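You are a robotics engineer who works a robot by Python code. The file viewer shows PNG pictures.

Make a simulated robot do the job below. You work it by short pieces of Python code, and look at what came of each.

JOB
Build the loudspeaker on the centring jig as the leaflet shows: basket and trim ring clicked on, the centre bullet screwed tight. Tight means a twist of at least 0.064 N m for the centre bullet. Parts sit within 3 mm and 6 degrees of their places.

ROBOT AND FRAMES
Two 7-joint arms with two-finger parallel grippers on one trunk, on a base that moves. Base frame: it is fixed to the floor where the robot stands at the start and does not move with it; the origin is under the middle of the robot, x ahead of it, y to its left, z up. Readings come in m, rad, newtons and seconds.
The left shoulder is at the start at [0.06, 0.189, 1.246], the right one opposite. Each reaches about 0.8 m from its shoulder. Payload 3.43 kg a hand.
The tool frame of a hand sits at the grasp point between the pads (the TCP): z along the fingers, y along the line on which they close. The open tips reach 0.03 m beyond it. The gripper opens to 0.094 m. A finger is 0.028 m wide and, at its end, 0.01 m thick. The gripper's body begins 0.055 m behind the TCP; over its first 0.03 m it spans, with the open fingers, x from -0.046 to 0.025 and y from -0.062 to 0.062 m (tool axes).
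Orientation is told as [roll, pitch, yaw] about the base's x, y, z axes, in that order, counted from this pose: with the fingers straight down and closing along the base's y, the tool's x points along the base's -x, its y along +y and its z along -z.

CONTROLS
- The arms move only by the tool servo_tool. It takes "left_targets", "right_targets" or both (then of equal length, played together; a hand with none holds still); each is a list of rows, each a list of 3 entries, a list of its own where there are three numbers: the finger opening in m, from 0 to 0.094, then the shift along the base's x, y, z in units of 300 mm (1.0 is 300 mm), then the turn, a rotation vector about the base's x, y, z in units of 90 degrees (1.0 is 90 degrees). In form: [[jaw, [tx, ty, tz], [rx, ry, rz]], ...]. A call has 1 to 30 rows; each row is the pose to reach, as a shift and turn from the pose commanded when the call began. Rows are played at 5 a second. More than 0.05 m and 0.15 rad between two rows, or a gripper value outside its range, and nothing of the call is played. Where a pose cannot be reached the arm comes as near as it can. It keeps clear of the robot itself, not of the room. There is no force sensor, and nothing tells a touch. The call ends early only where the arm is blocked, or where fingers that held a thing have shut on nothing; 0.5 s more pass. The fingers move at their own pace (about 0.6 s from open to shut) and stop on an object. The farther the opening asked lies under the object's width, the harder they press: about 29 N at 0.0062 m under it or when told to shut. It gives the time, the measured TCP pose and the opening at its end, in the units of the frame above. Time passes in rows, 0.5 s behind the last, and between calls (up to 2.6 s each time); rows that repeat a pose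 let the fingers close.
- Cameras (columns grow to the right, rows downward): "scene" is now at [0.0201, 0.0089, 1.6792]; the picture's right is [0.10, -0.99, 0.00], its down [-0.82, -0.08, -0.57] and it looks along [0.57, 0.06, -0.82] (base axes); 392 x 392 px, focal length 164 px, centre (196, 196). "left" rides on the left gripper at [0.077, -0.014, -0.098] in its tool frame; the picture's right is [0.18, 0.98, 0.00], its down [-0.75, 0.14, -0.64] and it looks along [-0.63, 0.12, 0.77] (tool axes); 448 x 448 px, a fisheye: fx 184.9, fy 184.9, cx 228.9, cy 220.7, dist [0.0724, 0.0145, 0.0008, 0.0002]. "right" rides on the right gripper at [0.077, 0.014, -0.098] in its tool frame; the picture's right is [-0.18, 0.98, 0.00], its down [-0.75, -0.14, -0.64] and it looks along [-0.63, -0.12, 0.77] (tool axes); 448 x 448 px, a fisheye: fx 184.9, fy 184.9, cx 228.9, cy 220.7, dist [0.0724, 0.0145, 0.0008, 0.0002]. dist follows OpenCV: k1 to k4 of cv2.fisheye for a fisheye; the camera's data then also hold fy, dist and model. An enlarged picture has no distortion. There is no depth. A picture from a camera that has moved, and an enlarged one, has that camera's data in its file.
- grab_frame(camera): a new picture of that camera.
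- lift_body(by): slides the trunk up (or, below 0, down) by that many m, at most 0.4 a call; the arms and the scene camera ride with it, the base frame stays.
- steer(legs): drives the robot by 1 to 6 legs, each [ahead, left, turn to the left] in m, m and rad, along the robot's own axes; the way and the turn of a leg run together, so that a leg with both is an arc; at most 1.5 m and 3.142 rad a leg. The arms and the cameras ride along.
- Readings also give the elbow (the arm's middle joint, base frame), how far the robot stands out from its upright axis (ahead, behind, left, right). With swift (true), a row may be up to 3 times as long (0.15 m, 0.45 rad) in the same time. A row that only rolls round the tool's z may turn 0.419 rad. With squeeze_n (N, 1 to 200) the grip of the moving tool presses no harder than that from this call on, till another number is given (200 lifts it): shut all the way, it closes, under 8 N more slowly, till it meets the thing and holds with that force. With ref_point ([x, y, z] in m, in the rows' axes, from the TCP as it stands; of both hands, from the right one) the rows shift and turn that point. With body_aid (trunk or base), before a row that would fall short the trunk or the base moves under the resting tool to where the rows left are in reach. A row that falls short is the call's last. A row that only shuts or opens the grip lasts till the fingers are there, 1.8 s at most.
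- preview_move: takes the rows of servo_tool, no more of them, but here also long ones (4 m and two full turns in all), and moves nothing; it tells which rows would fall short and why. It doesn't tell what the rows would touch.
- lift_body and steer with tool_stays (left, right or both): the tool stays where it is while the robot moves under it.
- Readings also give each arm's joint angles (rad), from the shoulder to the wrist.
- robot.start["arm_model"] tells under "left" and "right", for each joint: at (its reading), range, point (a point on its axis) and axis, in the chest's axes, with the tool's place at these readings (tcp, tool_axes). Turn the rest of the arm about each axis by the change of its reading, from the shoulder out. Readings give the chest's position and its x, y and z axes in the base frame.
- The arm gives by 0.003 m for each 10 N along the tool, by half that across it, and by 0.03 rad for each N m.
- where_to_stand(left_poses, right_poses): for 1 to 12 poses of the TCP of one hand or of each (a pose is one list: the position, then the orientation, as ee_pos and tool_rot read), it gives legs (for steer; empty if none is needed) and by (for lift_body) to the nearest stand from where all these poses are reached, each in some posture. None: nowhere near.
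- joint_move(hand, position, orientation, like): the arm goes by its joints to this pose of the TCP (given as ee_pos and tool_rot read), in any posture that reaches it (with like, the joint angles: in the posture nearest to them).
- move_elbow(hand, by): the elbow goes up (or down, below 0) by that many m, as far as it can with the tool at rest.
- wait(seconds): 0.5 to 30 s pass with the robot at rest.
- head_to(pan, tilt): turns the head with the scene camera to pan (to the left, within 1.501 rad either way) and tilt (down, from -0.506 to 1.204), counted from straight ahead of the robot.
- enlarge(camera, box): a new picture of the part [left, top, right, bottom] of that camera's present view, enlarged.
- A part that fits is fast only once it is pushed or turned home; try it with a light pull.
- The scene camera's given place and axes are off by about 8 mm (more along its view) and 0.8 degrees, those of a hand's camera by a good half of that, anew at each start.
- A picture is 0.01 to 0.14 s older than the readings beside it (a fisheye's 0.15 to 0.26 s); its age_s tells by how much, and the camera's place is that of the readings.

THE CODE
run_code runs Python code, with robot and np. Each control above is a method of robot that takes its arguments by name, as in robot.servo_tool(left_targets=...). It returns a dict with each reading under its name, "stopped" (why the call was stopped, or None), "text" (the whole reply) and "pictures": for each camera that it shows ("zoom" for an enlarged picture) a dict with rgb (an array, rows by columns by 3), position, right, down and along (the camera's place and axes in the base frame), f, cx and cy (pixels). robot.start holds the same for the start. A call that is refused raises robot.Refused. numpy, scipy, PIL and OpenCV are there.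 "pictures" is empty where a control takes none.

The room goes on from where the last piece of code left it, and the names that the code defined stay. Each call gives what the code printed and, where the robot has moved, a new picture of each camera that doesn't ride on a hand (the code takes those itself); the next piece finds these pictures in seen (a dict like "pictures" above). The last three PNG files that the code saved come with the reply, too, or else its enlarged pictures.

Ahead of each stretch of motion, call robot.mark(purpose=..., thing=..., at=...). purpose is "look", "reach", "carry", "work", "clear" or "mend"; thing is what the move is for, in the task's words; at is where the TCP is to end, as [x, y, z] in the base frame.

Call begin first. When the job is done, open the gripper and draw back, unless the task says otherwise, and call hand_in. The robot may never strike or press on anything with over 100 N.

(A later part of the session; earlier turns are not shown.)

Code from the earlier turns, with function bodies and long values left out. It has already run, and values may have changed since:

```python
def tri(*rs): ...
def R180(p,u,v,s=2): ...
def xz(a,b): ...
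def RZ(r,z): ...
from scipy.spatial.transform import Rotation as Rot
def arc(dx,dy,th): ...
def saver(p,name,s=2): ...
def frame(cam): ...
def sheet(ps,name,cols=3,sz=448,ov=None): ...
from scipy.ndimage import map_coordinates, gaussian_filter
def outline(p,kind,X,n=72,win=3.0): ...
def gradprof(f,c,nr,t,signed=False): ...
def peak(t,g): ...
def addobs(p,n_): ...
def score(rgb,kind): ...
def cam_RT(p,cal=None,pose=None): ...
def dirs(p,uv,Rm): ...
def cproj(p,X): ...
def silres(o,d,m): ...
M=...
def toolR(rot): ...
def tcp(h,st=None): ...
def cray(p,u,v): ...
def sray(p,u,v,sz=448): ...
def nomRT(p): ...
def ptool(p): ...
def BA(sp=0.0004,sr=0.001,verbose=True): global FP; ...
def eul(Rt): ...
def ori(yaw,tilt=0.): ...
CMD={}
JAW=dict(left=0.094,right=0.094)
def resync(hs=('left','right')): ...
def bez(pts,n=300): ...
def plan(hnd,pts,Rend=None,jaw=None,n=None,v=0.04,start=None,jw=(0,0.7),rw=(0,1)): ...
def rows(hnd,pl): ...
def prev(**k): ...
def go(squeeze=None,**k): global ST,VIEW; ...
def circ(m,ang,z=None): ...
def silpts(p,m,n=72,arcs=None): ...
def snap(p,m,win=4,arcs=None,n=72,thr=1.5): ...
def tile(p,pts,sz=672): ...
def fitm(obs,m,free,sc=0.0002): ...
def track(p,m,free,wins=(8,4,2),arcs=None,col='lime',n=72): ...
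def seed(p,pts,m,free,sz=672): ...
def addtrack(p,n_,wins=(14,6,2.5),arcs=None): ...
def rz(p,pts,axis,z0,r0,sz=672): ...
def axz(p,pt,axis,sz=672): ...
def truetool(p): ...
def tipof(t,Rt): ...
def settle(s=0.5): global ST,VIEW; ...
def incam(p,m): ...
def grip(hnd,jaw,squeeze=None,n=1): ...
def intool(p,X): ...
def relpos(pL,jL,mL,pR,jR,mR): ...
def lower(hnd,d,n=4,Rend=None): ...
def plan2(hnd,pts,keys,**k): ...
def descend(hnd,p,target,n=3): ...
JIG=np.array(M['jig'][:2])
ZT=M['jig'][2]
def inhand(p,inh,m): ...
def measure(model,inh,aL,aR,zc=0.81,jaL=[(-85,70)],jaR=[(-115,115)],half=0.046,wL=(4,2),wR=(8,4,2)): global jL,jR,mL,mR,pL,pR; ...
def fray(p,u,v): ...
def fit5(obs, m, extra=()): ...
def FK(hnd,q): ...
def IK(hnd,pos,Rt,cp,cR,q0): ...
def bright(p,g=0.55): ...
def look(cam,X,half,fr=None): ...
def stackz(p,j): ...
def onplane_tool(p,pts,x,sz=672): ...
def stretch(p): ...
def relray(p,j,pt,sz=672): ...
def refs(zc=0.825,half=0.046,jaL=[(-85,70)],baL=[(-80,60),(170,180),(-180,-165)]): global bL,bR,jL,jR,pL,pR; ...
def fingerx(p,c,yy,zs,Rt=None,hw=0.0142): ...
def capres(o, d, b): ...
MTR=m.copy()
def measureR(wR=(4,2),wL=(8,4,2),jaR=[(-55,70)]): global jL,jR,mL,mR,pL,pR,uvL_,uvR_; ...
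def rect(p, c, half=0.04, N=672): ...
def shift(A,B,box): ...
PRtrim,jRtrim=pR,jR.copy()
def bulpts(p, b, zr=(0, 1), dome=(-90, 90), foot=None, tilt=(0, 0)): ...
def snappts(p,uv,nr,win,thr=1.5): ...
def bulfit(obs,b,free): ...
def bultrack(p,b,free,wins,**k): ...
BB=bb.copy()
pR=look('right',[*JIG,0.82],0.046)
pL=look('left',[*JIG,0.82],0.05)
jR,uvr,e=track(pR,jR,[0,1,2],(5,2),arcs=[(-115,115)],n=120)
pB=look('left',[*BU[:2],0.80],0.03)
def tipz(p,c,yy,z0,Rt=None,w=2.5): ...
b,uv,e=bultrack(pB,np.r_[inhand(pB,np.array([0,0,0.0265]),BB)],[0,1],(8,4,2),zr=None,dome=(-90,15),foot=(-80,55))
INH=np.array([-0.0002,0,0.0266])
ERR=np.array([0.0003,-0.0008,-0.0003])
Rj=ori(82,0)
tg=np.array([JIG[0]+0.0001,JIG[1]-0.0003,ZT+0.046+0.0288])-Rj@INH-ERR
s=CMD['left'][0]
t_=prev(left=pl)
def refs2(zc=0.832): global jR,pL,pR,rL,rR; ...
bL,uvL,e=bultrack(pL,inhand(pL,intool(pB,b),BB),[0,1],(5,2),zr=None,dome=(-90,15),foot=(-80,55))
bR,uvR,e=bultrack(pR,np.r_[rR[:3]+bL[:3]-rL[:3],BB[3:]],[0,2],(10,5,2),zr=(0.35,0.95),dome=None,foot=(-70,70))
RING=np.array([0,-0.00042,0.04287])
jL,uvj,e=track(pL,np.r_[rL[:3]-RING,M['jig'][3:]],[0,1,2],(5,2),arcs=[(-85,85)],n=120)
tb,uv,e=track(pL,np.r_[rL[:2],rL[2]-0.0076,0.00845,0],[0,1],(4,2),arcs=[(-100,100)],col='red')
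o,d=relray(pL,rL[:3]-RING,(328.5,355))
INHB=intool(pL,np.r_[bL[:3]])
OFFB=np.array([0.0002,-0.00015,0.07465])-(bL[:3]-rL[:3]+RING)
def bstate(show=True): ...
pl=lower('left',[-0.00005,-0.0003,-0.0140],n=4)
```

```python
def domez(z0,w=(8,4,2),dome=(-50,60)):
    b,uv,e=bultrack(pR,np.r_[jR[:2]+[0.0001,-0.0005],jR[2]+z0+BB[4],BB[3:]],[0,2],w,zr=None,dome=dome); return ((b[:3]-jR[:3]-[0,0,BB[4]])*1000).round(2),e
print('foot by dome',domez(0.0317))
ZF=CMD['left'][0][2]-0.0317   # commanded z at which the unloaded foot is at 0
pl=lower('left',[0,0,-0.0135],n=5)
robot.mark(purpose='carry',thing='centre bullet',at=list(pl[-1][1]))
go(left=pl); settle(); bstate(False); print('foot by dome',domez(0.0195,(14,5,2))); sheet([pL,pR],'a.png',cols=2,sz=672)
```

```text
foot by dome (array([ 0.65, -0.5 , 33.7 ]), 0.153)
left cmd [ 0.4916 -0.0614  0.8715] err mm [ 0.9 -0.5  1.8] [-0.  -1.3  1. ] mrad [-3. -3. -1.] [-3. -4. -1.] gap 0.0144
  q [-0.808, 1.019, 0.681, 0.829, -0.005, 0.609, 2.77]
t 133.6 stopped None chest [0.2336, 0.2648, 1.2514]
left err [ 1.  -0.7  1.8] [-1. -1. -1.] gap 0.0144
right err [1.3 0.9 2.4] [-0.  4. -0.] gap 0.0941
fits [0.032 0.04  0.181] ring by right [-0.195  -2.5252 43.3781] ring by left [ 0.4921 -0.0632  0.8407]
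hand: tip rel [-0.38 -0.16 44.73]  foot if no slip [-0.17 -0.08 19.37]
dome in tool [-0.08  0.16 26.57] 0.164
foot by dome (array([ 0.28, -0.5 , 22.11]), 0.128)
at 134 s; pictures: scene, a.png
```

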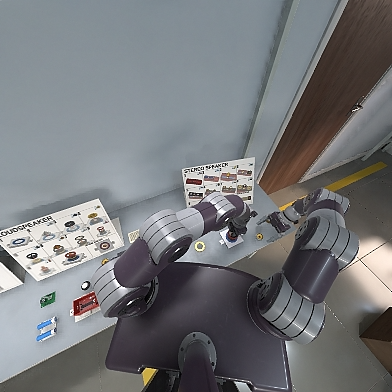

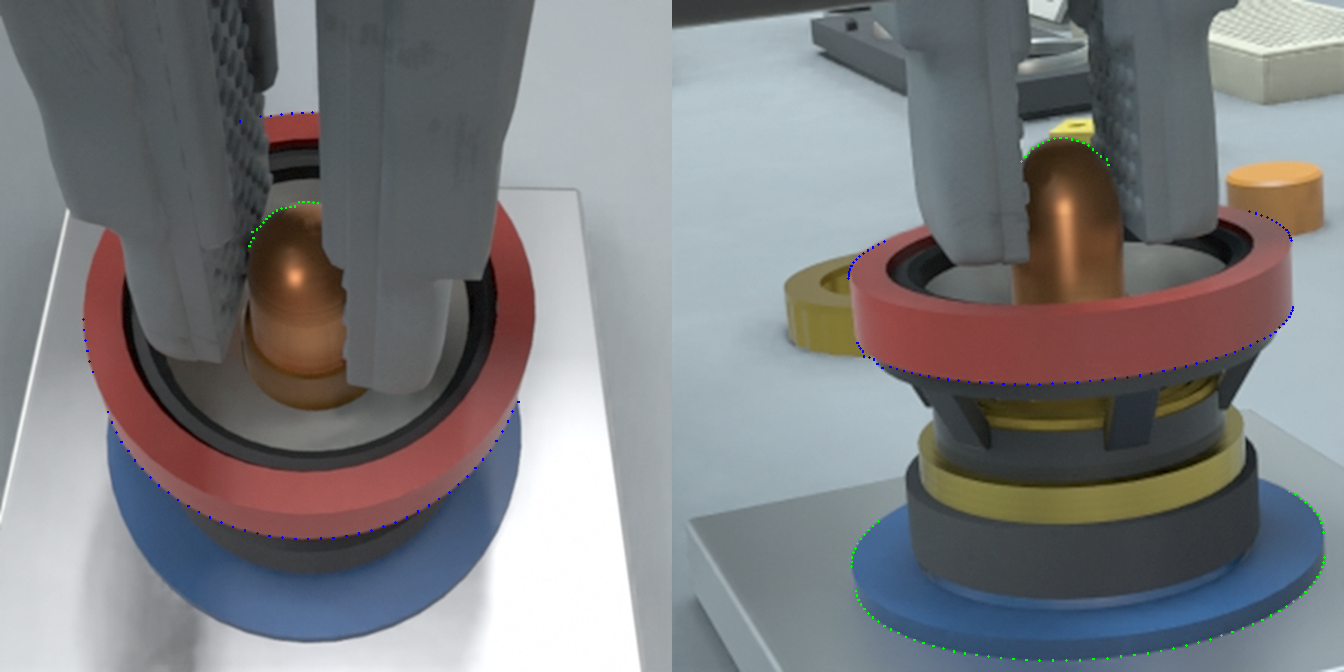

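```python
def roll(hnd,ang,dz=0.,jaw=None,step=0.36,start=None):
    s,Rs=start or CMD[hnd]; n=max(2,int(np.ceil(abs(ang)/step*1.1))); u=np.arange(1,n+1)/n; e=0.75*u+0.25*(3*u**2-2*u**3); j=JAW[hnd] if jaw is None else jaw
    return [(j,s+[0,0,dz*x],Rot.from_euler('z',ang*x).as_matrix()@Rs) for x in e]
def spoke(p,j):
    # azimuths of the spokes against the yellow spider behind them
    a=np.radians(np.arange(-165,-50,0.5)); uv=cproj(p,np.c_[j[0]+0.0235*np.cos(a),j[1]-0.0004+0.0235*np.sin(a),np.full(len(a),j[2]+0.0268)])
    f=p['rgb'].astype(float); y=map_coordinates(f[...,0]-f[...,2],[uv[:,1]-.5,uv[:,0]-.5],order=1)>8
    return np.degrees(a[1:][np.diff(y.astype(int))!=0]).round(1)
print('spoke edges',spoke(pR,jR))
pl=roll('left',-np.pi,-0.0006); t_=prev(left=pl); print(t_); assert t_.startswith('every')
robot.mark(purpose='work',thing='centre bullet',at=list(pl[-1][1]))
try: go(left=pl)
except robot.Refused as ex:
    print(ex); go(left=roll('left',-np.pi))
settle(); bstate(False); print('foot by dome',domez(0.0215,(10,5,2)),'spoke edges',spoke(pR,jR)); sheet([pL,pR],'a.png',cols=2,sz=672)
```

```text
spoke edges [-140.5  -97.5  -82.5  -53. ]
every row is in reach
left cmd [ 0.4916 -0.0614  0.8709] err mm [ 0.6 -0.2  1.7] [ 0.2 -1.4  2.3] mrad [3. 4. 0.] [3. 3. 1.] gap 0.0144
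  q [-0.805, 1.035, 0.644, 0.859, 0.003, 0.606, -0.379]
t 136.5 stopped None chest [0.2337, 0.2651, 1.2513]
left err [ 0.6 -0.3  1.7] [3. 4. 1.] gap 0.0144
right err [1.3 0.9 2.6] [-0.  4. -0.] gap 0.0941
fits [0.035 0.035 0.169] ring by right [-0.9111 -3.7317 43.7475] ring by left [ 0.4921 -0.0619  0.8412]
hand: tip rel [-0.33 -1.23 44.89]  foot if no slip [ 0.19 -1.37 19.53]
dome in tool [-0.08  0.16 26.48] 0.051
foot by dome (array([-0.36, -0.5 , 21.74]), 0.108) spoke edges [-141.5  -98.5  -83.5  -54.5]
at 137 s; pictures: scene, a.png
```

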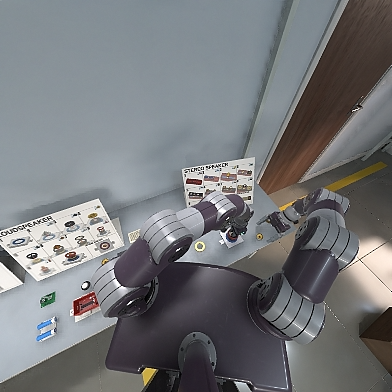

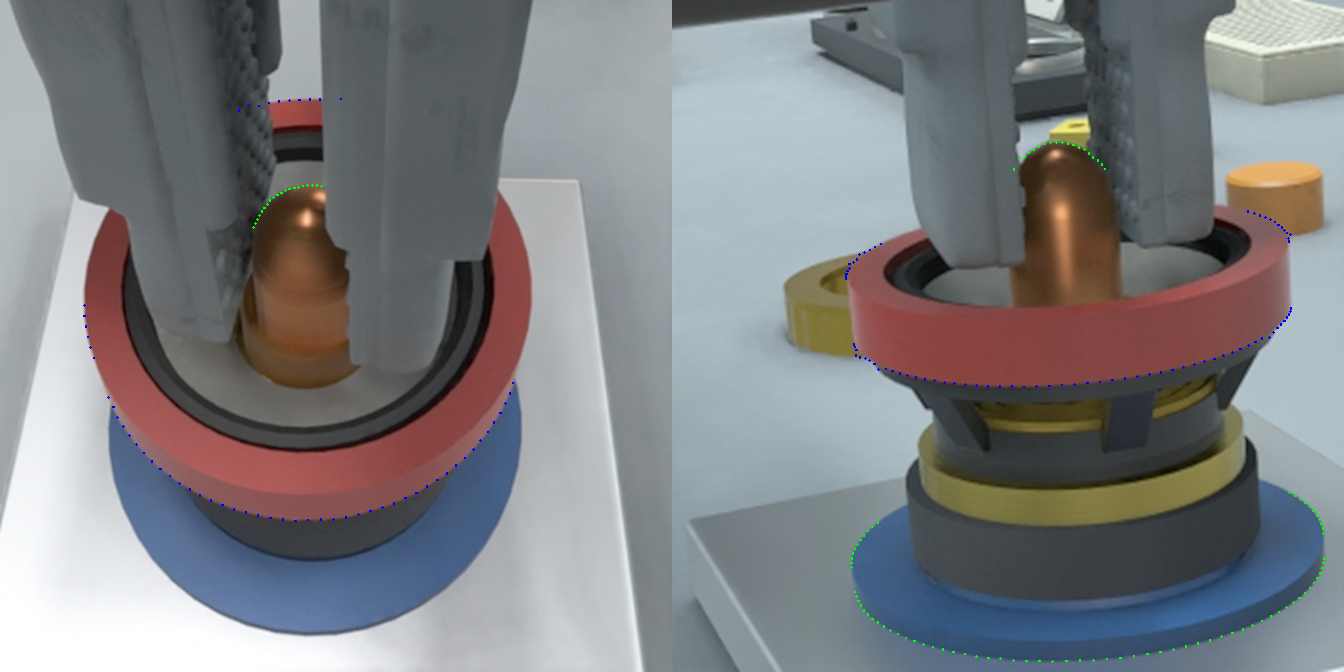

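```python
pl=roll('left',-2.45,-0.0003); pl+=[(0.0,pl[-1][1]+[0,0,0.0024],pl[-1][2])]
t_=prev(left=pl); print(t_); assert t_.startswith('every')
robot.mark(purpose='work',thing='centre bullet',at=list(pl[-1][1]))
go(left=pl)
s,Rs=CMD['left']
pl=[(0.0192,s,Rs)]+roll('left',np.pi+2.45,0,jaw=0.0192,step=0.39)
t_=prev(left=pl); print(t_); assert t_.startswith('every')
go(left=pl)
settle(); bstate(False); print('foot by dome',domez(0.0212,(10,5,2)),'spoke edges',spoke(pR,jR)); sheet([pL,pR],'a.png',cols=2,sz=672)
```

```text
every row is in reach
left cmd [ 0.4916 -0.0614  0.873 ] err mm [ 1.  -0.4 -0.9] [ 0.  -0.9 -0.7] mrad [3. 2. 4.] [-0.  1.  3.] gap 0.0144
  q [-0.805, 1.014, 0.667, 0.853, 0.002, 0.609, -2.826]
t 139.1 stopped None chest [0.2344, 0.2651, 1.2475]
left hand would fall short: row 10, 11, 12, 13, 14, 15, 16, 17 (row 10: joint 7 at its end (1 is at the shoulder); short by 0.002 m and 2.862 rad; another posture of the arm reaches the last pose; with body_aid the robot looks for a place from which the rows are in reach)
Traceback (most recent call last):
  File "code94", line 7, in <module>
    t_=prev(left=pl); print(t_); assert t_.startswith('every')
                                        ~~~~~~~~~~~~~^^^^^^^^^
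AssertionError
at 139 s; pictures: scene
```

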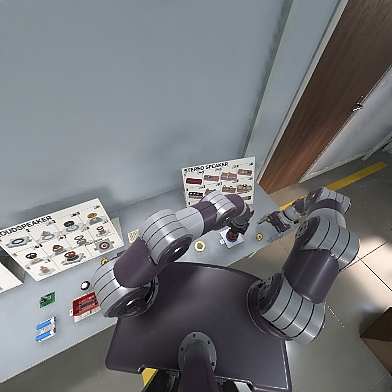

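```python
def rows(hnd,pl):
    t0,Ra=CMD[hnd]; out=[]; last=np.zeros(3)
    for j,p,Rm in pl:
        v=Rot.from_matrix(Rm@Ra.T).as_rotvec(); a=np.linalg.norm(v)
        if a>1e-6:
            w=v*(1-2*np.pi/a)
            if np.linalg.norm(w-last)<np.linalg.norm(v-last): v=w
        last=v; out.append([float(j),[float(x) for x in (p-t0)/0.3],[float(x) for x in v/(np.pi/2)]])
    return out
t_=prev(left=pl); print(t_); assert t_.startswith('every')
robot.mark(purpose='work',thing='centre bullet',at=list(pl[-1][1]))
go(left=pl)
settle(); bstate(False); print('foot by dome',domez(0.0212,(10,5,2)),'spoke edges',spoke(pR,jR)); sheet([pL,pR],'a.png',cols=2,sz=672)
```

```text
every row is in reach
left cmd [ 0.4916 -0.0614  0.873 ] err mm [ 1.1 -0.7 -0.8] [ 0.9 -2.3 -0.2] mrad [3. 1. 2.] [ 3. -1.  1.] gap 0.0191
  q [-0.806, 1.033, 0.611, 0.901, -0.003, 0.599, 2.772]
t 143.2 stopped None chest [0.2344, 0.265, 1.2476]
left err [ 1.  -0.7 -0.8] [ 3. -3. -3.] gap 0.0191
right err [1.3 0.5 0.5] [2. 2. 1.] gap 0.0941
fits [0.033 0.02  0.06 ] ring by right [-0.2439 -1.4212 43.1744] ring by left [ 0.4934 -0.0628  0.8397]
hand: tip rel [ 0.12 -0.72 45.01]  foot if no slip [ 0.33 -0.65 19.65]
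dome in tool [-0.08  0.16 25.59] 0.049
foot by dome (array([-0.83, -0.5 , 21.54]), 0.08) spoke edges [-141.5  -99.   -84.   -55. ]
at 144 s; pictures: scene, a.png
```

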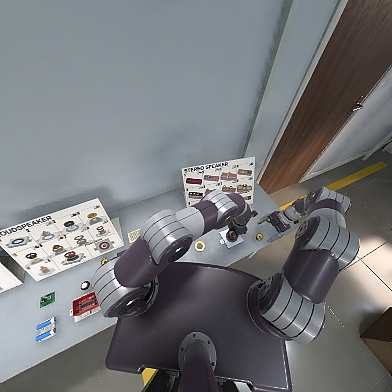

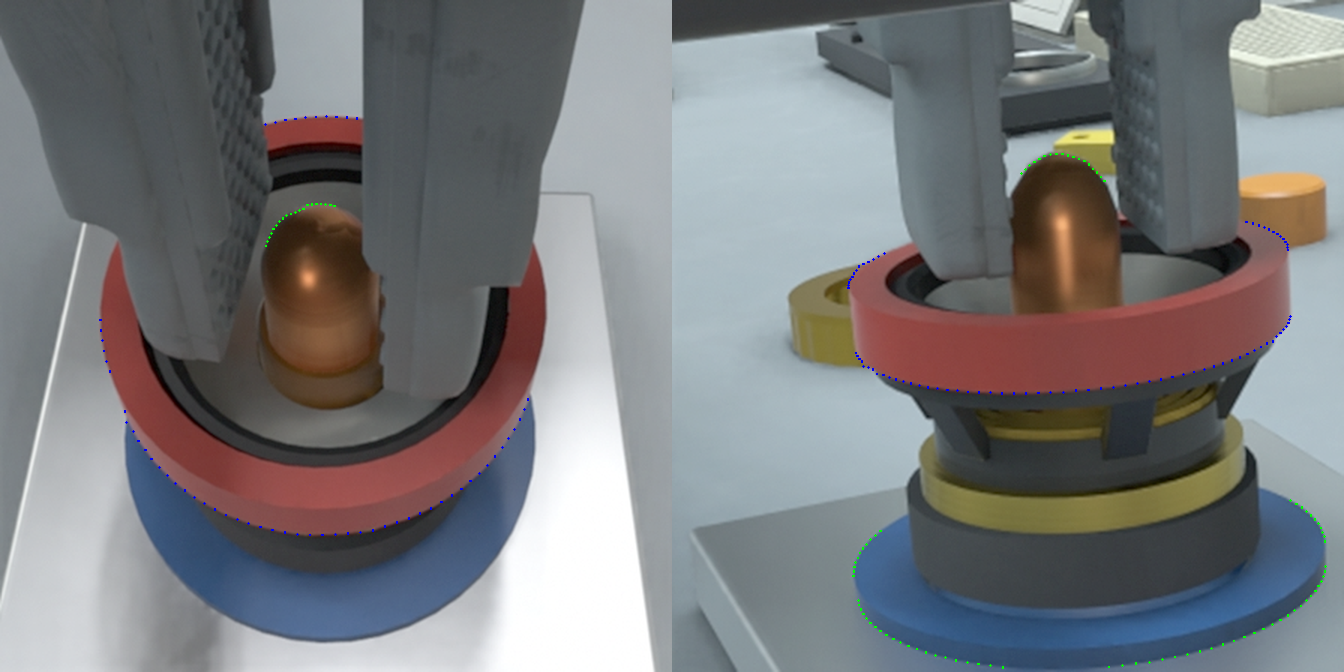

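```python
A=rect(pR,jR[:3]+[0,-0.0004,0.043],half=0.02); Bq=rect(pL,rL[:3]+[0,0,-0.002],half=0.02)
for q in (A,Bq): q['ov']=[(np.c_[np.full(60,336+sx*131.),np.linspace(0,671,60)],'lime') for sx in(-1,0,1)]
sheet([A,Bq],'a.png',cols=2,sz=672)
```

```text
at 144 s; pictures: a.png
```

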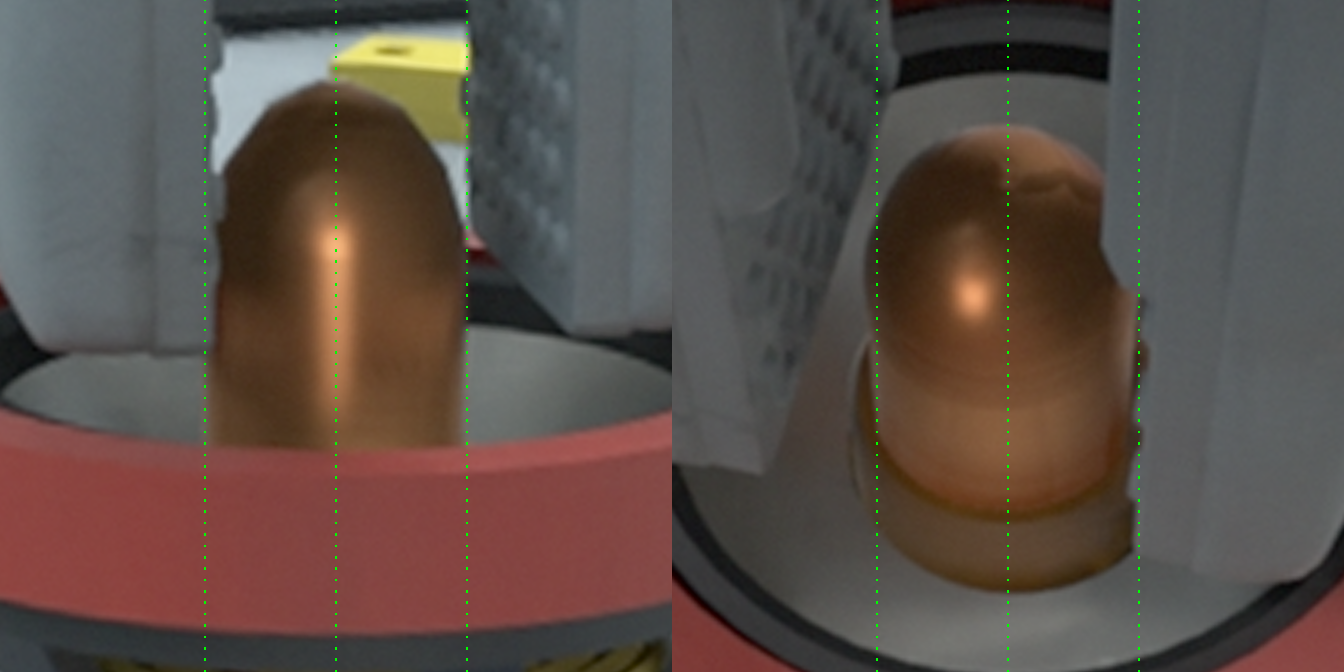

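```python
def apex(p=None,j=None):
    p=p or pR; j=jR if j is None else j
    A=rect(p,j[:3]+[0,-0.0004,0.043],half=0.02); f=A['rgb'][:,322:351].mean(1)
    o,_=cam_RT(p); el=np.arctan2(o[2]-j[2]-0.043,np.hypot(*(o[:2]-j[:2])))
    brown=(f[:,0]-f[:,1]>9)&(f[:,0]-f[:,2]>22)&(f[:,1]<0.88*f[:,0]); i=next(k for k in range(20,300) if brown[k:k+25].all())
    g=np.linalg.norm(np.gradient(gaussian_filter(f,(1.5,0)),axis=0),axis=1); i=i-14+int(np.argmax(g[i-14:i+4]))
    return round(43+(336-i-.5)/16.8/np.cos(el),2),A
AP=[apex()[0]]; print(AP)
def stroke(ang,pre=0.002,adv=0.00063,dz0=0.):
    s,Rs=CMD['left']; s=s+[0,0,dz0]
    pl=([(JAW['left'],s,Rs)] if dz0 else [])+[(0.0,s,Rs)]
    rl=roll('left',-ang,-adv,jaw=0.0,start=(s,Rs)); n=len(rl)
    pl+=[(j,p-[0,0,pre*min(1,(i+1)/3,(n-1-i)/3)],Rm) for i,(j,p,Rm) in enumerate(rl)]
    t_=prev(left=pl); assert t_.startswith('every'),t_
    robot.mark(purpose='work',thing='centre bullet',at=list(pl[-1][1])); go(left=pl)
def windback(ang):
    s,Rs=CMD['left']; pl=[(0.0192,s,Rs)]+roll('left',ang,0,jaw=0.0192,step=0.39)
    t_=prev(left=pl); assert t_.startswith('every'),t_
    robot.mark(purpose='work',thing='centre bullet',at=list(s)); go(left=pl)
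def report():
    settle(); bstate(False); a,A=apex(); AP.append(a); print('apex',AP,'spoke edges',spoke(pR,jR)); sheet([pL,pR,A],'a.png',cols=3,sz=560)
stroke(5.63,dz0=-0.0008); windback(5.68); report()
```

```text
[np.float64(58.5)]
left cmd [ 0.4916 -0.0614  0.8716] err mm [-0.4 -0.1 -1.1] [ 0.9 -2.3  0.2] mrad [ 5. -3. -0.] [ 6. -2. -1.] gap 0.014
  q [-0.808, 1.052, 0.572, 0.932, -0.007, 0.588, -2.859]
t 148.2 stopped None chest [0.2344, 0.265, 1.2475]
left cmd [ 0.4916 -0.0614  0.8716] err mm [-0.5 -0.3 -1.3] [ 0.6 -1.7 -0.9] mrad [3. 6. 3.] [3. 5. 3.] gap 0.0193
  q [-0.805, 1.065, 0.543, 0.958, 0.005, 0.579, 2.813]
t 152.5 stopped None chest [0.2343, 0.265, 1.2476]
left err [-0.5 -0.4 -1.3] [ 4.  4. -2.] gap 0.0193
right err [1.3 0.5 0.4] [2. 2. 1.] gap 0.0941
fits [0.028 0.032 0.053] ring by right [-0.5214 -1.2945 43.1602] ring by left [ 0.4913 -0.063   0.8405]
hand: tip rel [ 0.04 -0.84 43.09]  foot if no slip [ 0.27 -0.78 17.73]
dome in tool [-0.08  0.16 24.97] 0.075
apex [np.float64(58.5), np.float64(57.83)] spoke edges [-143.5 -100.5  -86.   -56.5]
at 153 s; pictures: scene, a.png
```

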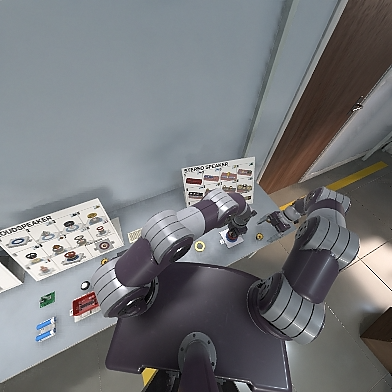

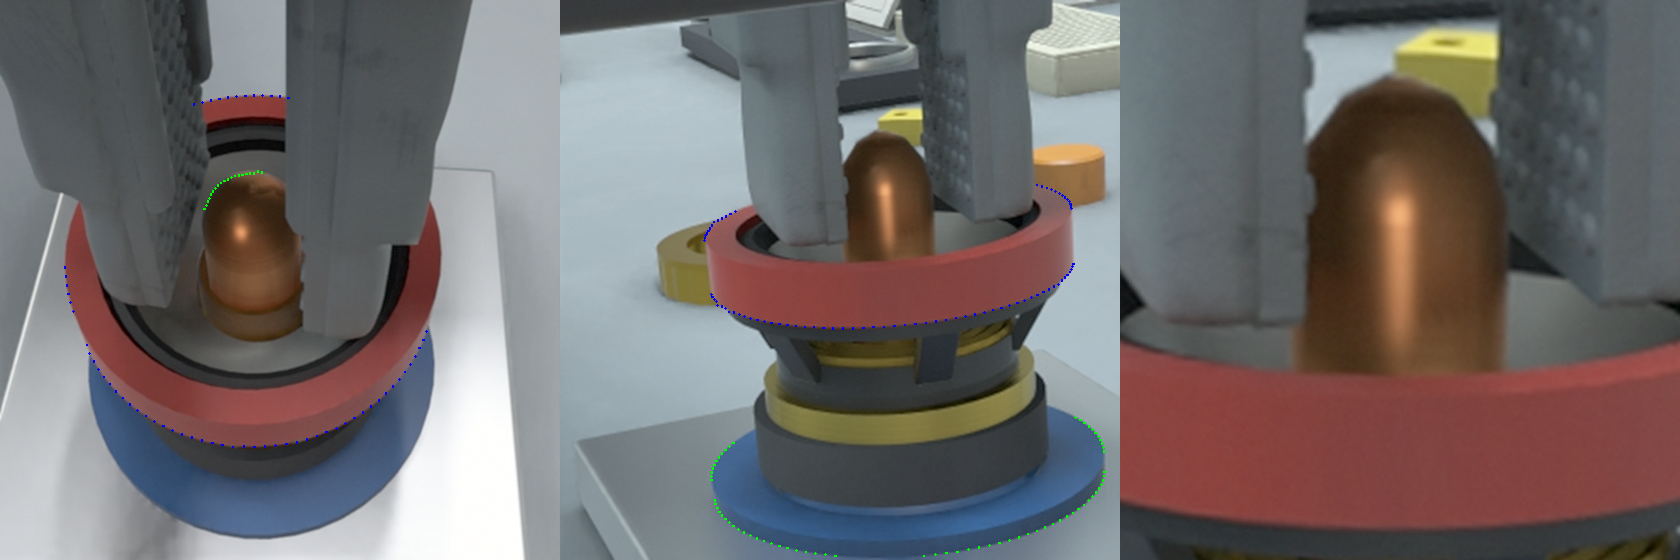

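```python
def windback(ang,up=0.00063):
    s,Rs=CMD['left']; pl=[(0.0192,s,Rs)]+roll('left',ang,0,jaw=0.0192,step=0.39,start=(s+[0,0,up],Rs))
    t_=prev(left=pl); assert t_.startswith('every'),t_
    robot.mark(purpose='work',thing='centre bullet',at=list(s)); go(left=pl)
stroke(5.68); windback(5.68); report()
```

```text
left cmd [ 0.4916 -0.0614  0.871 ] err mm [ 0.   0.3 -1. ] [ 0.5 -2.5 -1.3] mrad [ 5. -1.  4.] [3. 1. 2.] gap 0.0135
  q [-0.805, 1.073, 0.52, 0.977, 0.0, 0.572, -2.862]
t 157.5 stopped None chest [0.2343, 0.265, 1.2475]
left cmd [ 0.4916 -0.0614  0.8716] err mm [ 0.   0.  -0.3] [-0.  -0.6  0.2] mrad [ 1. -1.  6.] [1. 1. 5.] gap 0.0193
  q [-0.806, 1.073, 0.508, 0.995, 0.0, 0.564, 2.82]
t 162.0 stopped None chest [0.2343, 0.265, 1.2476]
left err [-0.1  0.  -0.3] [ 2. -0. -1.] gap 0.0193
right err [1.3 0.5 0.4] [2. 2. 1.] gap 0.0941
fits [0.025 0.019 0.059] ring by right [-0.8614 -0.6147 43.207 ] ring by left [ 0.491  -0.0614  0.8406]
hand: tip rel [ 0.51 -1.15 43.32]  foot if no slip [ 0.73 -1.09 17.96]
dome in tool [-0.08  0.16 24.62] 0.051
apex [np.float64(58.5), np.float64(57.83), np.float64(57.4)] spoke edges [-145.5 -103.5  -89.   -60. ]
at 162 s; pictures: scene, a.png
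```

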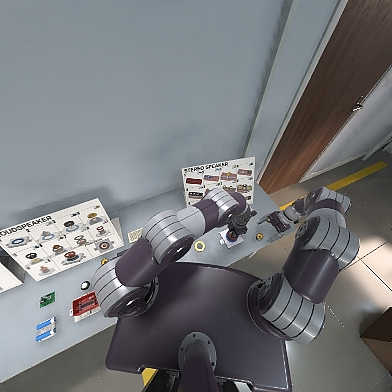

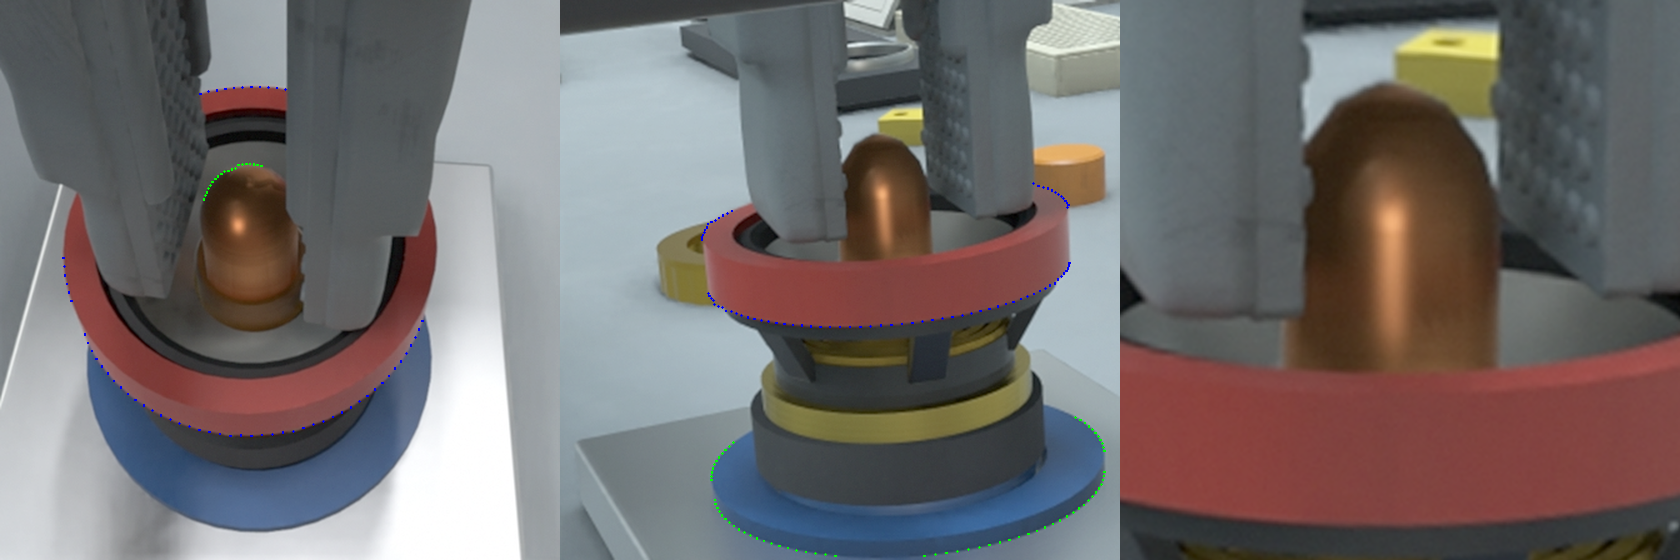

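```python
stroke(5.68); windback(5.68); report()
```

```text
left cmd [ 0.4916 -0.0614  0.871 ] err mm [ 0.5 -1.  -0.4] [ 0.1 -1.4 -0.4] mrad [ 1. -3. -0.] [-0. -2. -1.] gap 0.0136
  q [-0.806, 1.08, 0.497, 1.004, -0.007, 0.56, -2.859]
t 166.9 stopped None chest [0.2344, 0.265, 1.2475]
left cmd [ 0.4916 -0.0614  0.8716] err mm [-0.3  0.  -0.3] [ 0.3 -2.1 -1.6] mrad [8. 4. 5.] [6. 3. 3.] gap 0.0196
  q [-0.806, 1.086, 0.485, 1.007, 0.002, 0.569, 2.819]
t 171.2 stopped None chest [0.2343, 0.265, 1.2476]
left err [-0.4 -0.1 -0.3] [ 6.  2. -2.] gap 0.0196
right err [1.3 0.5 0.4] [2. 2. 1.] gap 0.0941
fits [0.028 0.027 0.056] ring by right [-0.6629 -1.174  43.1746] ring by left [ 0.4924 -0.0629  0.84  ]
hand: tip rel [-0.05 -0.55 43.46]  foot if no slip [ 0.17 -0.5  18.11]
dome in tool [-0.08  0.16 27.12] 0.063
apex [np.float64(58.5), np.float64(57.83), np.float64(57.4), np.float64(56.54)] spoke edges [-144.5 -102.   -87.5  -58. ]
at 172 s; pictures: scene, a.png
```

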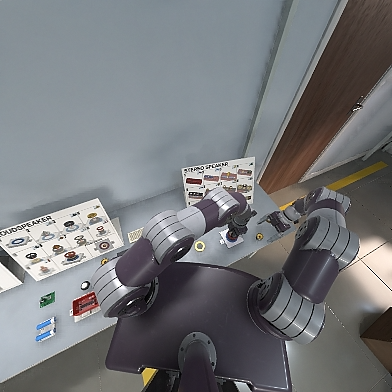

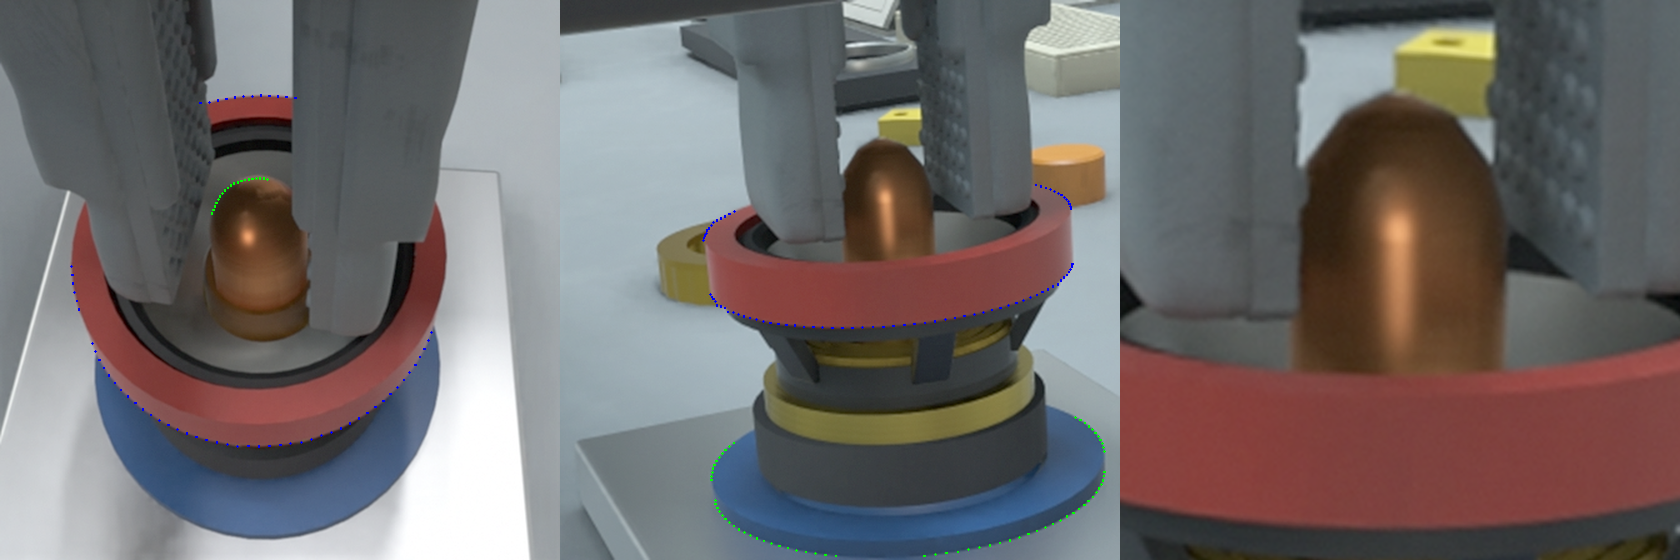

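```python
s,Rs=CMD['left']; s=s+[0,0,-0.0005]; ZG=s[2]
pl=[(JAW['left'],s,Rs),(0.0,s,Rs)]
rl=roll('left',-np.pi,-0.00035,jaw=0.0,start=(s,Rs))
pl+=[(j,p-[0,0,0.0025*min(1,(i+1)/3)],Rm) for i,(j,p,Rm) in enumerate(rl)]
t_=prev(left=pl); assert t_.startswith('every'),t_
robot.mark(purpose='work',thing='centre bullet',at=list(pl[-1][1])); go(left=pl); report()
```

```text
left cmd [ 0.4916 -0.0614  0.8682] err mm [ 0.6 -0.1  2.2] [ 1.7 -0.4  2.8] mrad [4. 3. 2.] [7. 5. 0.] gap 0.0135
  q [-0.803, 1.093, 0.478, 1.007, 0.005, 0.567, -0.332]
t 174.6 stopped None chest [0.2342, 0.2653, 1.2474]
left err [ 0.6 -0.1  2.2] [4. 3. 0.] gap 0.0135
right err [1.1 0.8 0.7] [2. 2. 1.] gap 0.0941
fits [0.033 0.035 0.097] ring by right [ 0.1228 -1.3423 43.2201] ring by left [ 0.493  -0.0604  0.8412]
hand: tip rel [ 0.17 -1.67 42.66]  foot if no slip [ 0.7  -1.82 17.29]
dome in tool [-0.08  0.16 27.49] 0.068
apex [np.float64(58.5), np.float64(57.83), np.float64(57.4), np.float64(56.54), np.float64(56.29)] spoke edges [-154.  -118.  -103.5  -64.5]
at 175 s; pictures: scene, a.png
```

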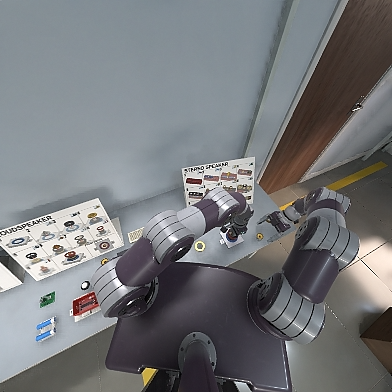

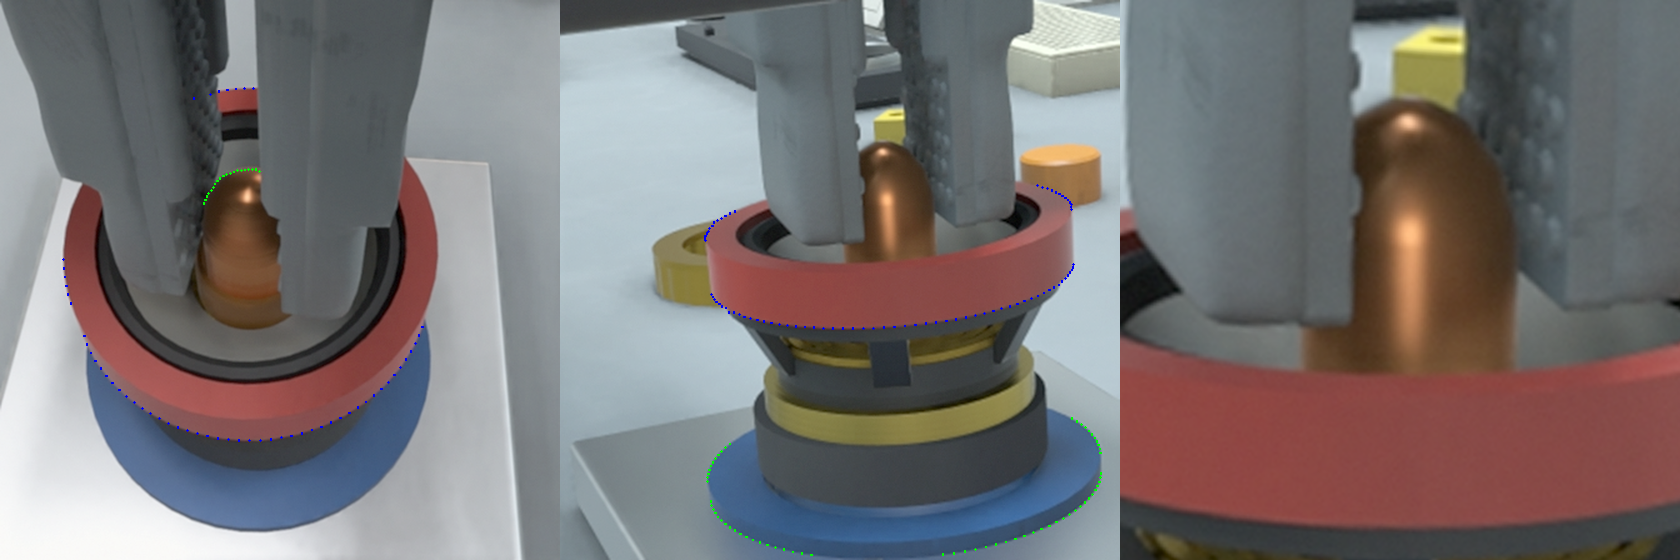

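```python
s,Rs=CMD['left']
pl=plan('left',[s+[0,0,-0.006]],n=3)
pl+=roll('left',-np.radians(39),0,jaw=0.0,step=0.12,start=(pl[-1][1],Rs))
t_=prev(left=pl); assert t_.startswith('every'),t_
robot.mark(purpose='work',thing='centre bullet',at=list(pl[-1][1])); go(left=pl); report()
```

```text
left cmd [ 0.4916 -0.0614  0.8622] err mm [-0.4 -0.7  5. ] [ 0.4 -0.3  4.6] mrad [1. 1. 4.] [ 4. -0.  4.] gap 0.0141
  q [-0.806, 1.072, 0.529, 0.963, 0.002, 0.579, -1.004]
t 177.5 stopped None chest [0.2328, 0.2658, 1.2443]
left err [-0.4 -0.7  5. ] [ 3.  0. -1.] gap 0.0141
right err [0.9 1.9 1.4] [2. 2. 1.] gap 0.0941
fits [0.032 0.034 0.11 ] ring by right [-0.0352 -1.6819 43.2729] ring by left [ 0.4937 -0.0595  0.8408]
hand: tip rel [-1.39 -2.37 39.83]  foot if no slip [-0.97 -2.57 14.47]
dome in tool [-0.08  0.16 25.85] 0.103
apex [np.float64(58.5), np.float64(57.83), np.float64(57.4), np.float64(56.54), np.float64(56.29), np.float64(56.24)] spoke edges [-159.  -138.5 -124.   -80. ]
at 178 s; pictures: scene, a.png
```

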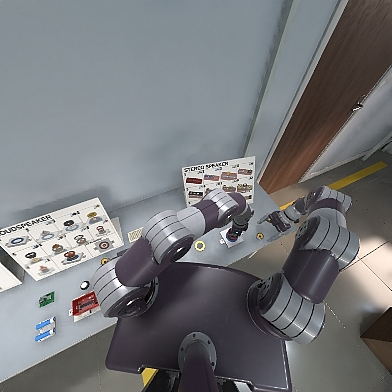

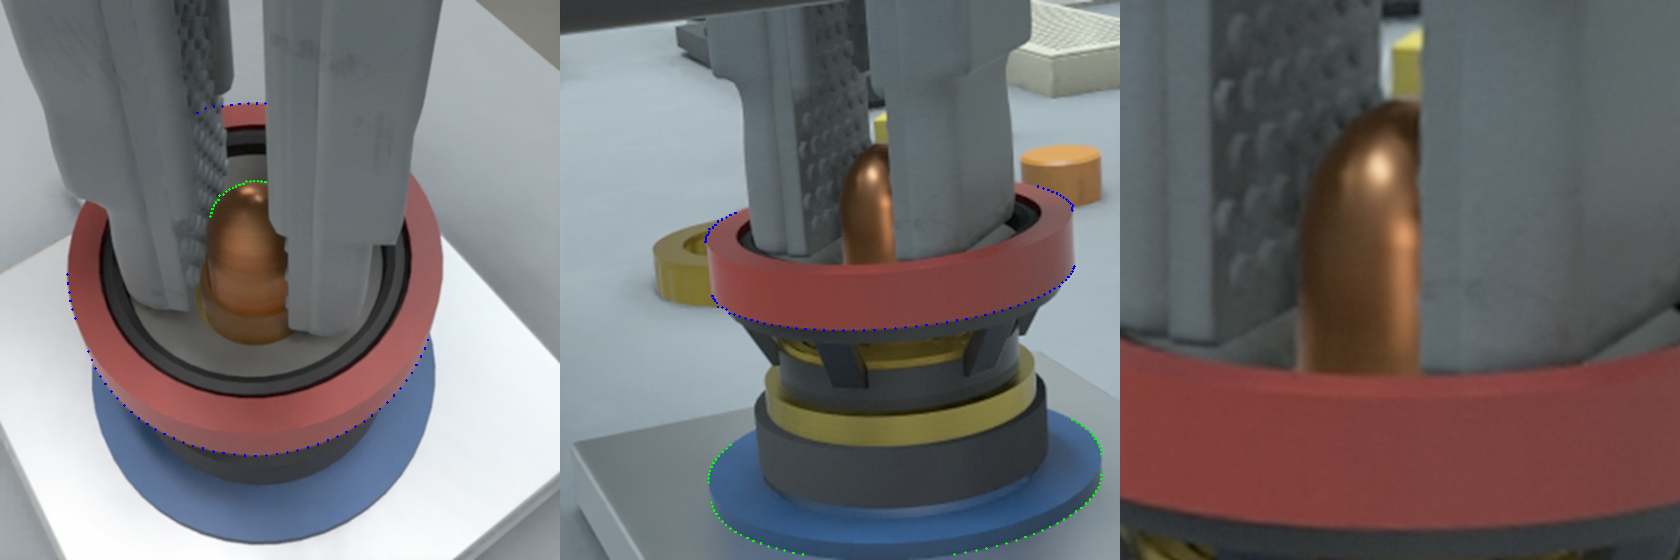

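```python
s,Rs=CMD['left']; s1=s+[0,0,0.005]; s2=np.array([s[0],s[1],ZG-0.0006])
robot.mark(purpose='work',thing='centre bullet',at=list(s2))
go(left=[(0.0,(s+s1)/2,Rs),(0.0,s1,Rs),(0.0,s1,Rs),(0.0175,s1,Rs),(0.0175,s2,Rs)]); report()
```

```text
left cmd [ 0.4916 -0.0614  0.8705] err mm [ 1.  -1.4 -0.6] [ 1.7 -1.4 -0.8] mrad [ 4.  1. -3.] [ 4.  1. -3.] gap 0.0172
  q [-0.805, 1.058, 0.532, 0.976, 0.002, 0.578, -1.011]
t 179.4 stopped None chest [0.2352, 0.2644, 1.2431]
left err [ 0.9 -1.4 -0.4] [ 4.  1. -3.] gap 0.0172
right err [1.2 1.4 1.1] [2. 2. 1.] gap 0.0941
fits [0.033 0.02  0.052] ring by right [ 0.2803 -0.6298 43.189 ] ring by left [ 0.4942 -0.0602  0.8407]
hand: tip rel [-1.02 -2.86 42.16]  foot if no slip [-0.59 -3.07 16.8 ]
dome in tool [-0.08  0.17 29.04] 0.207
apex [np.float64(58.5), np.float64(57.83), np.float64(57.4), np.float64(56.54), np.float64(56.29), np.float64(56.24), np.float64(56.35)] spoke edges [-157.  -138.5 -124.   -80.5  -58.5  -53.5]
at 180 s; pictures: scene, a.png
```

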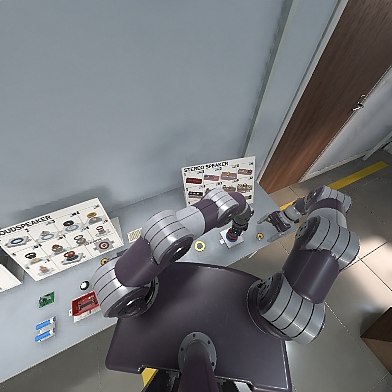

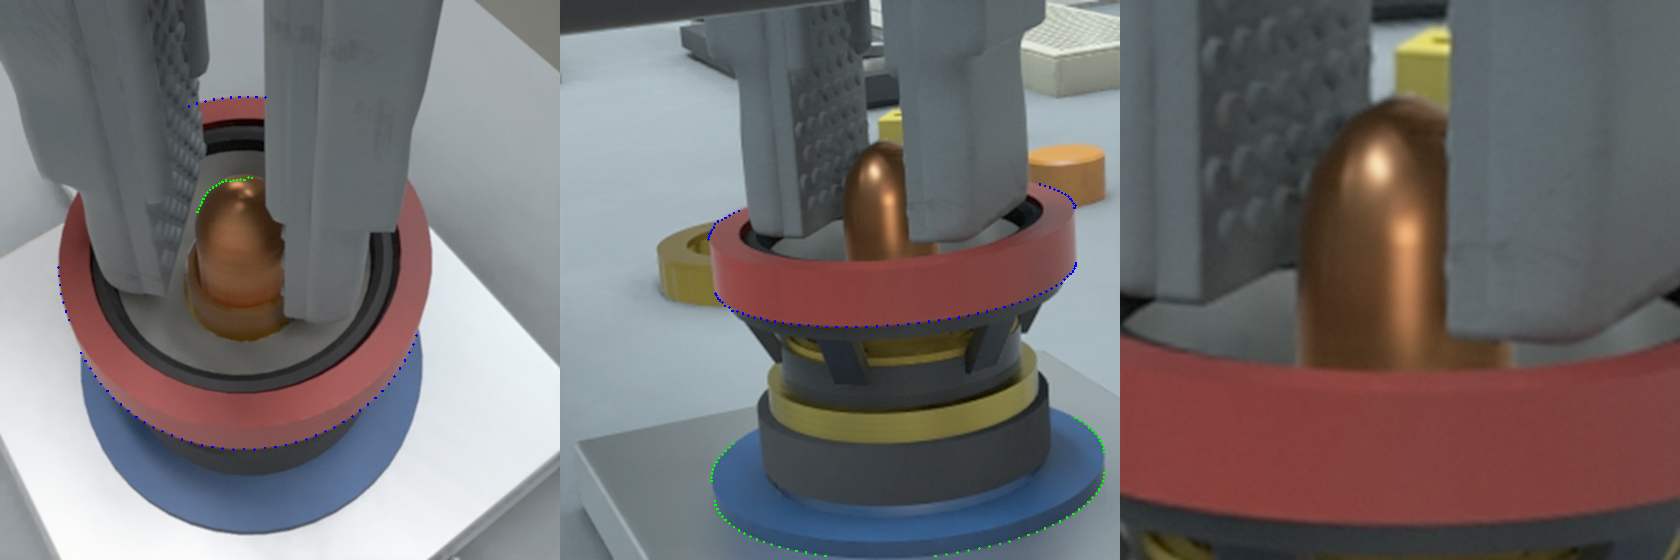

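```python
s,Rs=CMD['left']; s=s+[0.0003,0.0011,0.0006]; SG=s.copy()
pl=[(0.0175,s,Rs),(0.0175,s,Rs),(0.0,s,Rs)]; JAW['left']=0.0
pl+=plan('left',[s+[0,0,-0.0055]],n=3,start=(s,Rs))
pl+=roll('left',-np.radians(18.3),0,jaw=0.0,step=0.08,start=(pl[-1][1],Rs))
t_=prev(left=pl); assert t_.startswith('every'),t_
robot.mark(purpose='work',thing='centre bullet',at=list(pl[-1][1])); go(left=pl); report()
```

```text
left cmd [ 0.4919 -0.0603  0.8656] err mm [-1.2 -1.3  3.9] [-0.3 -2.6  3.9] mrad [7. 0. 8.] [7. 1. 8.] gap 0.0141
  q [-0.806, 1.065, 0.527, 0.97, 0.002, 0.583, -1.318]
t 182.5 stopped None chest [0.2332, 0.265, 1.2433]
left err [-1.3 -1.3  3.9] [ 6. -0.  5.] gap 0.014
right err [0.9 1.8 1.2] [2. 2. 1.] gap 0.0941
fits [0.031 0.023 0.066] ring by right [ 0.281  -0.9517 43.1876] ring by left [ 0.4933 -0.0611  0.8403]
hand: tip rel [-1.78 -2.09 41.97]  foot if no slip [-1.4  -2.32 16.61]
dome in tool [-0.08  0.17 27.6 ] 0.095
Traceback (most recent call last):
  File "code103", line 6, in <module>
    robot.mark(purpose='work',thing='centre bullet',at=list(pl[-1][1])); go(left=pl); report()
                                                                                      ~~~~~~^^
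  File "code97", line 21, in report
    settle(); bstate(False); a,A=apex(); AP.append(a); print('apex',AP,'spoke edges',spoke(pR,jR)); sheet([pL,pR,A],'a.png',cols=3,sz=560)
                                 ~~~~^^
  File "code97", line 5, in apex
    brown=(f[:,0]-f[:,1]>9)&(f[:,0]-f[:,2]>22)&(f[:,1]<0.88*f[:,0]); i=next(k for k in range(20,300) if brown[k:k+25].all())
                                                                       ~~~~^^^^^^^^^^^^^^^^^^^^^^^^^^^^^^^^^^^^^^^^^^^^^^^^^
StopIteration
at 183 s; pictures: scene, 657_zoom.png, 659_zoom.png
```

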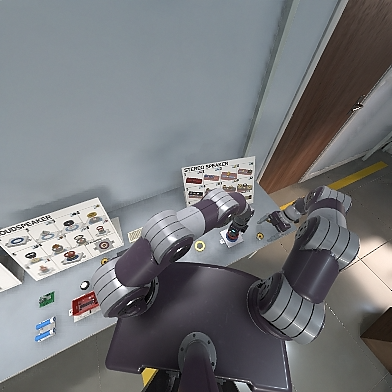

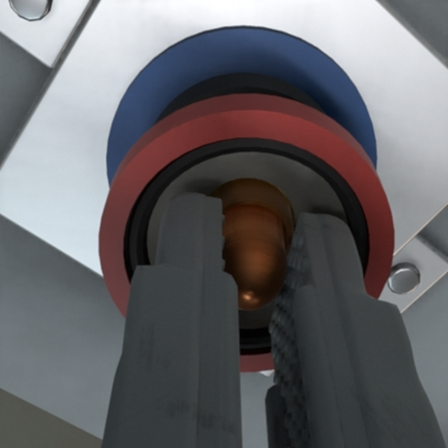

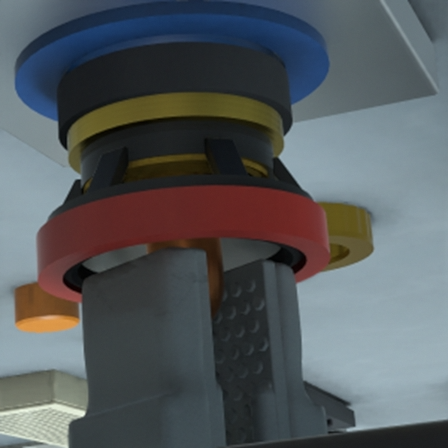

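```python
print('spoke edges',spoke(pR,jR)); sheet([pL,pR],'a.png',cols=2,sz=672)
```

```text
spoke edges [-157.  -140.  -126.   -81.5  -60.   -52.5]
at 183 s; pictures: a.png
```

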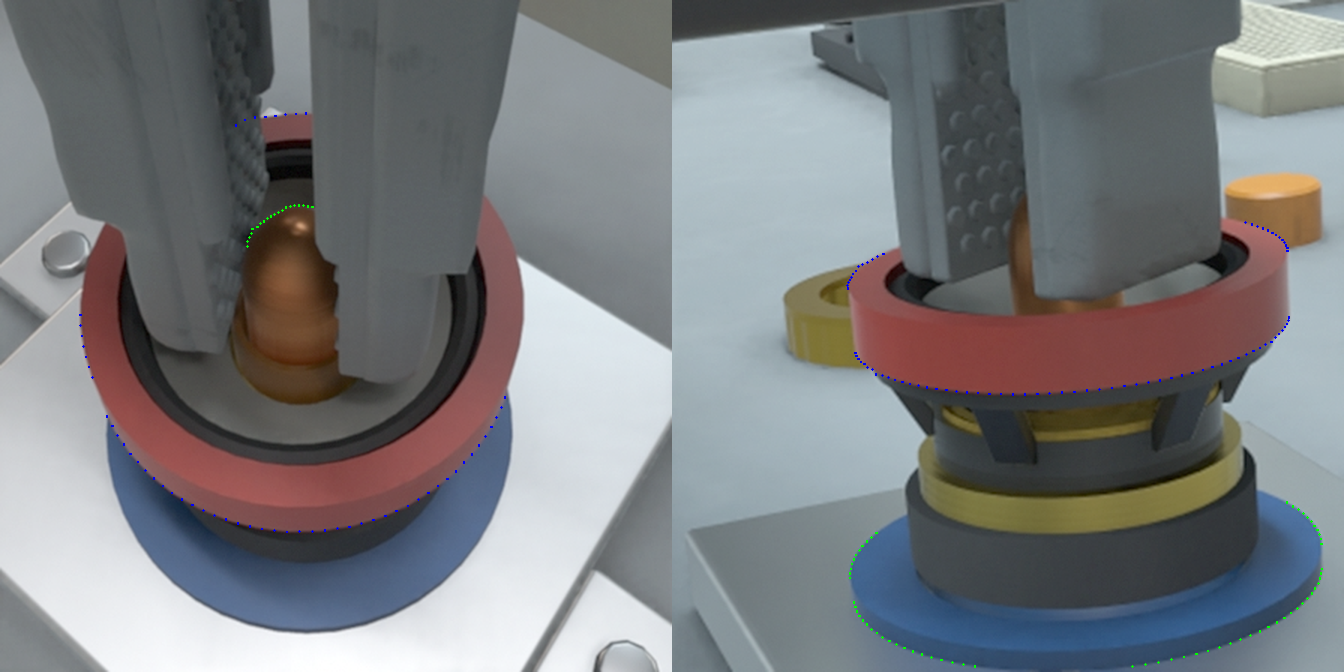

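```python
s,Rs=CMD['left']
pl=plan('left',[s+[0,0,0.0036]],n=2)
pl+=roll('left',-np.radians(16.5),0,jaw=0.0,step=0.08,start=(pl[-1][1],Rs))
robot.mark(purpose='work',thing='centre bullet',at=list(pl[-1][1])); go(left=pl); settle(); bstate(); print('spoke edges',spoke(pR,jR))
```

```text
left cmd [ 0.4919 -0.0603  0.8692] err mm [-0.6 -0.6  0.4] [-0.2 -1.3  1.6] mrad [ 6.  5. -2.] [ 7.  4. -2.] gap 0.014
  q [-0.805, 1.058, 0.532, 0.979, 0.005, 0.576, -1.621]
t 184.5 stopped None chest [0.2341, 0.2646, 1.2449]
left err [-0.6 -0.5  0.4] [ 6.  5. -2.] gap 0.014
right err [1.  1.5 1.1] [2. 2. 1.] gap 0.0941
fits [0.035 0.022 0.09 ] ring by right [ 0.5844 -0.4183 43.1994] ring by left [ 0.4937 -0.0603  0.8419]
hand: tip rel [-2.16 -1.51 41.72]  foot if no slip [-1.83 -1.73 16.36]
dome in tool [-0.08  0.16 27.3 ] 0.078
spoke edges [-136.5  -94.   -79.5  -52.5]
at 185 s; pictures: scene, a.png
```

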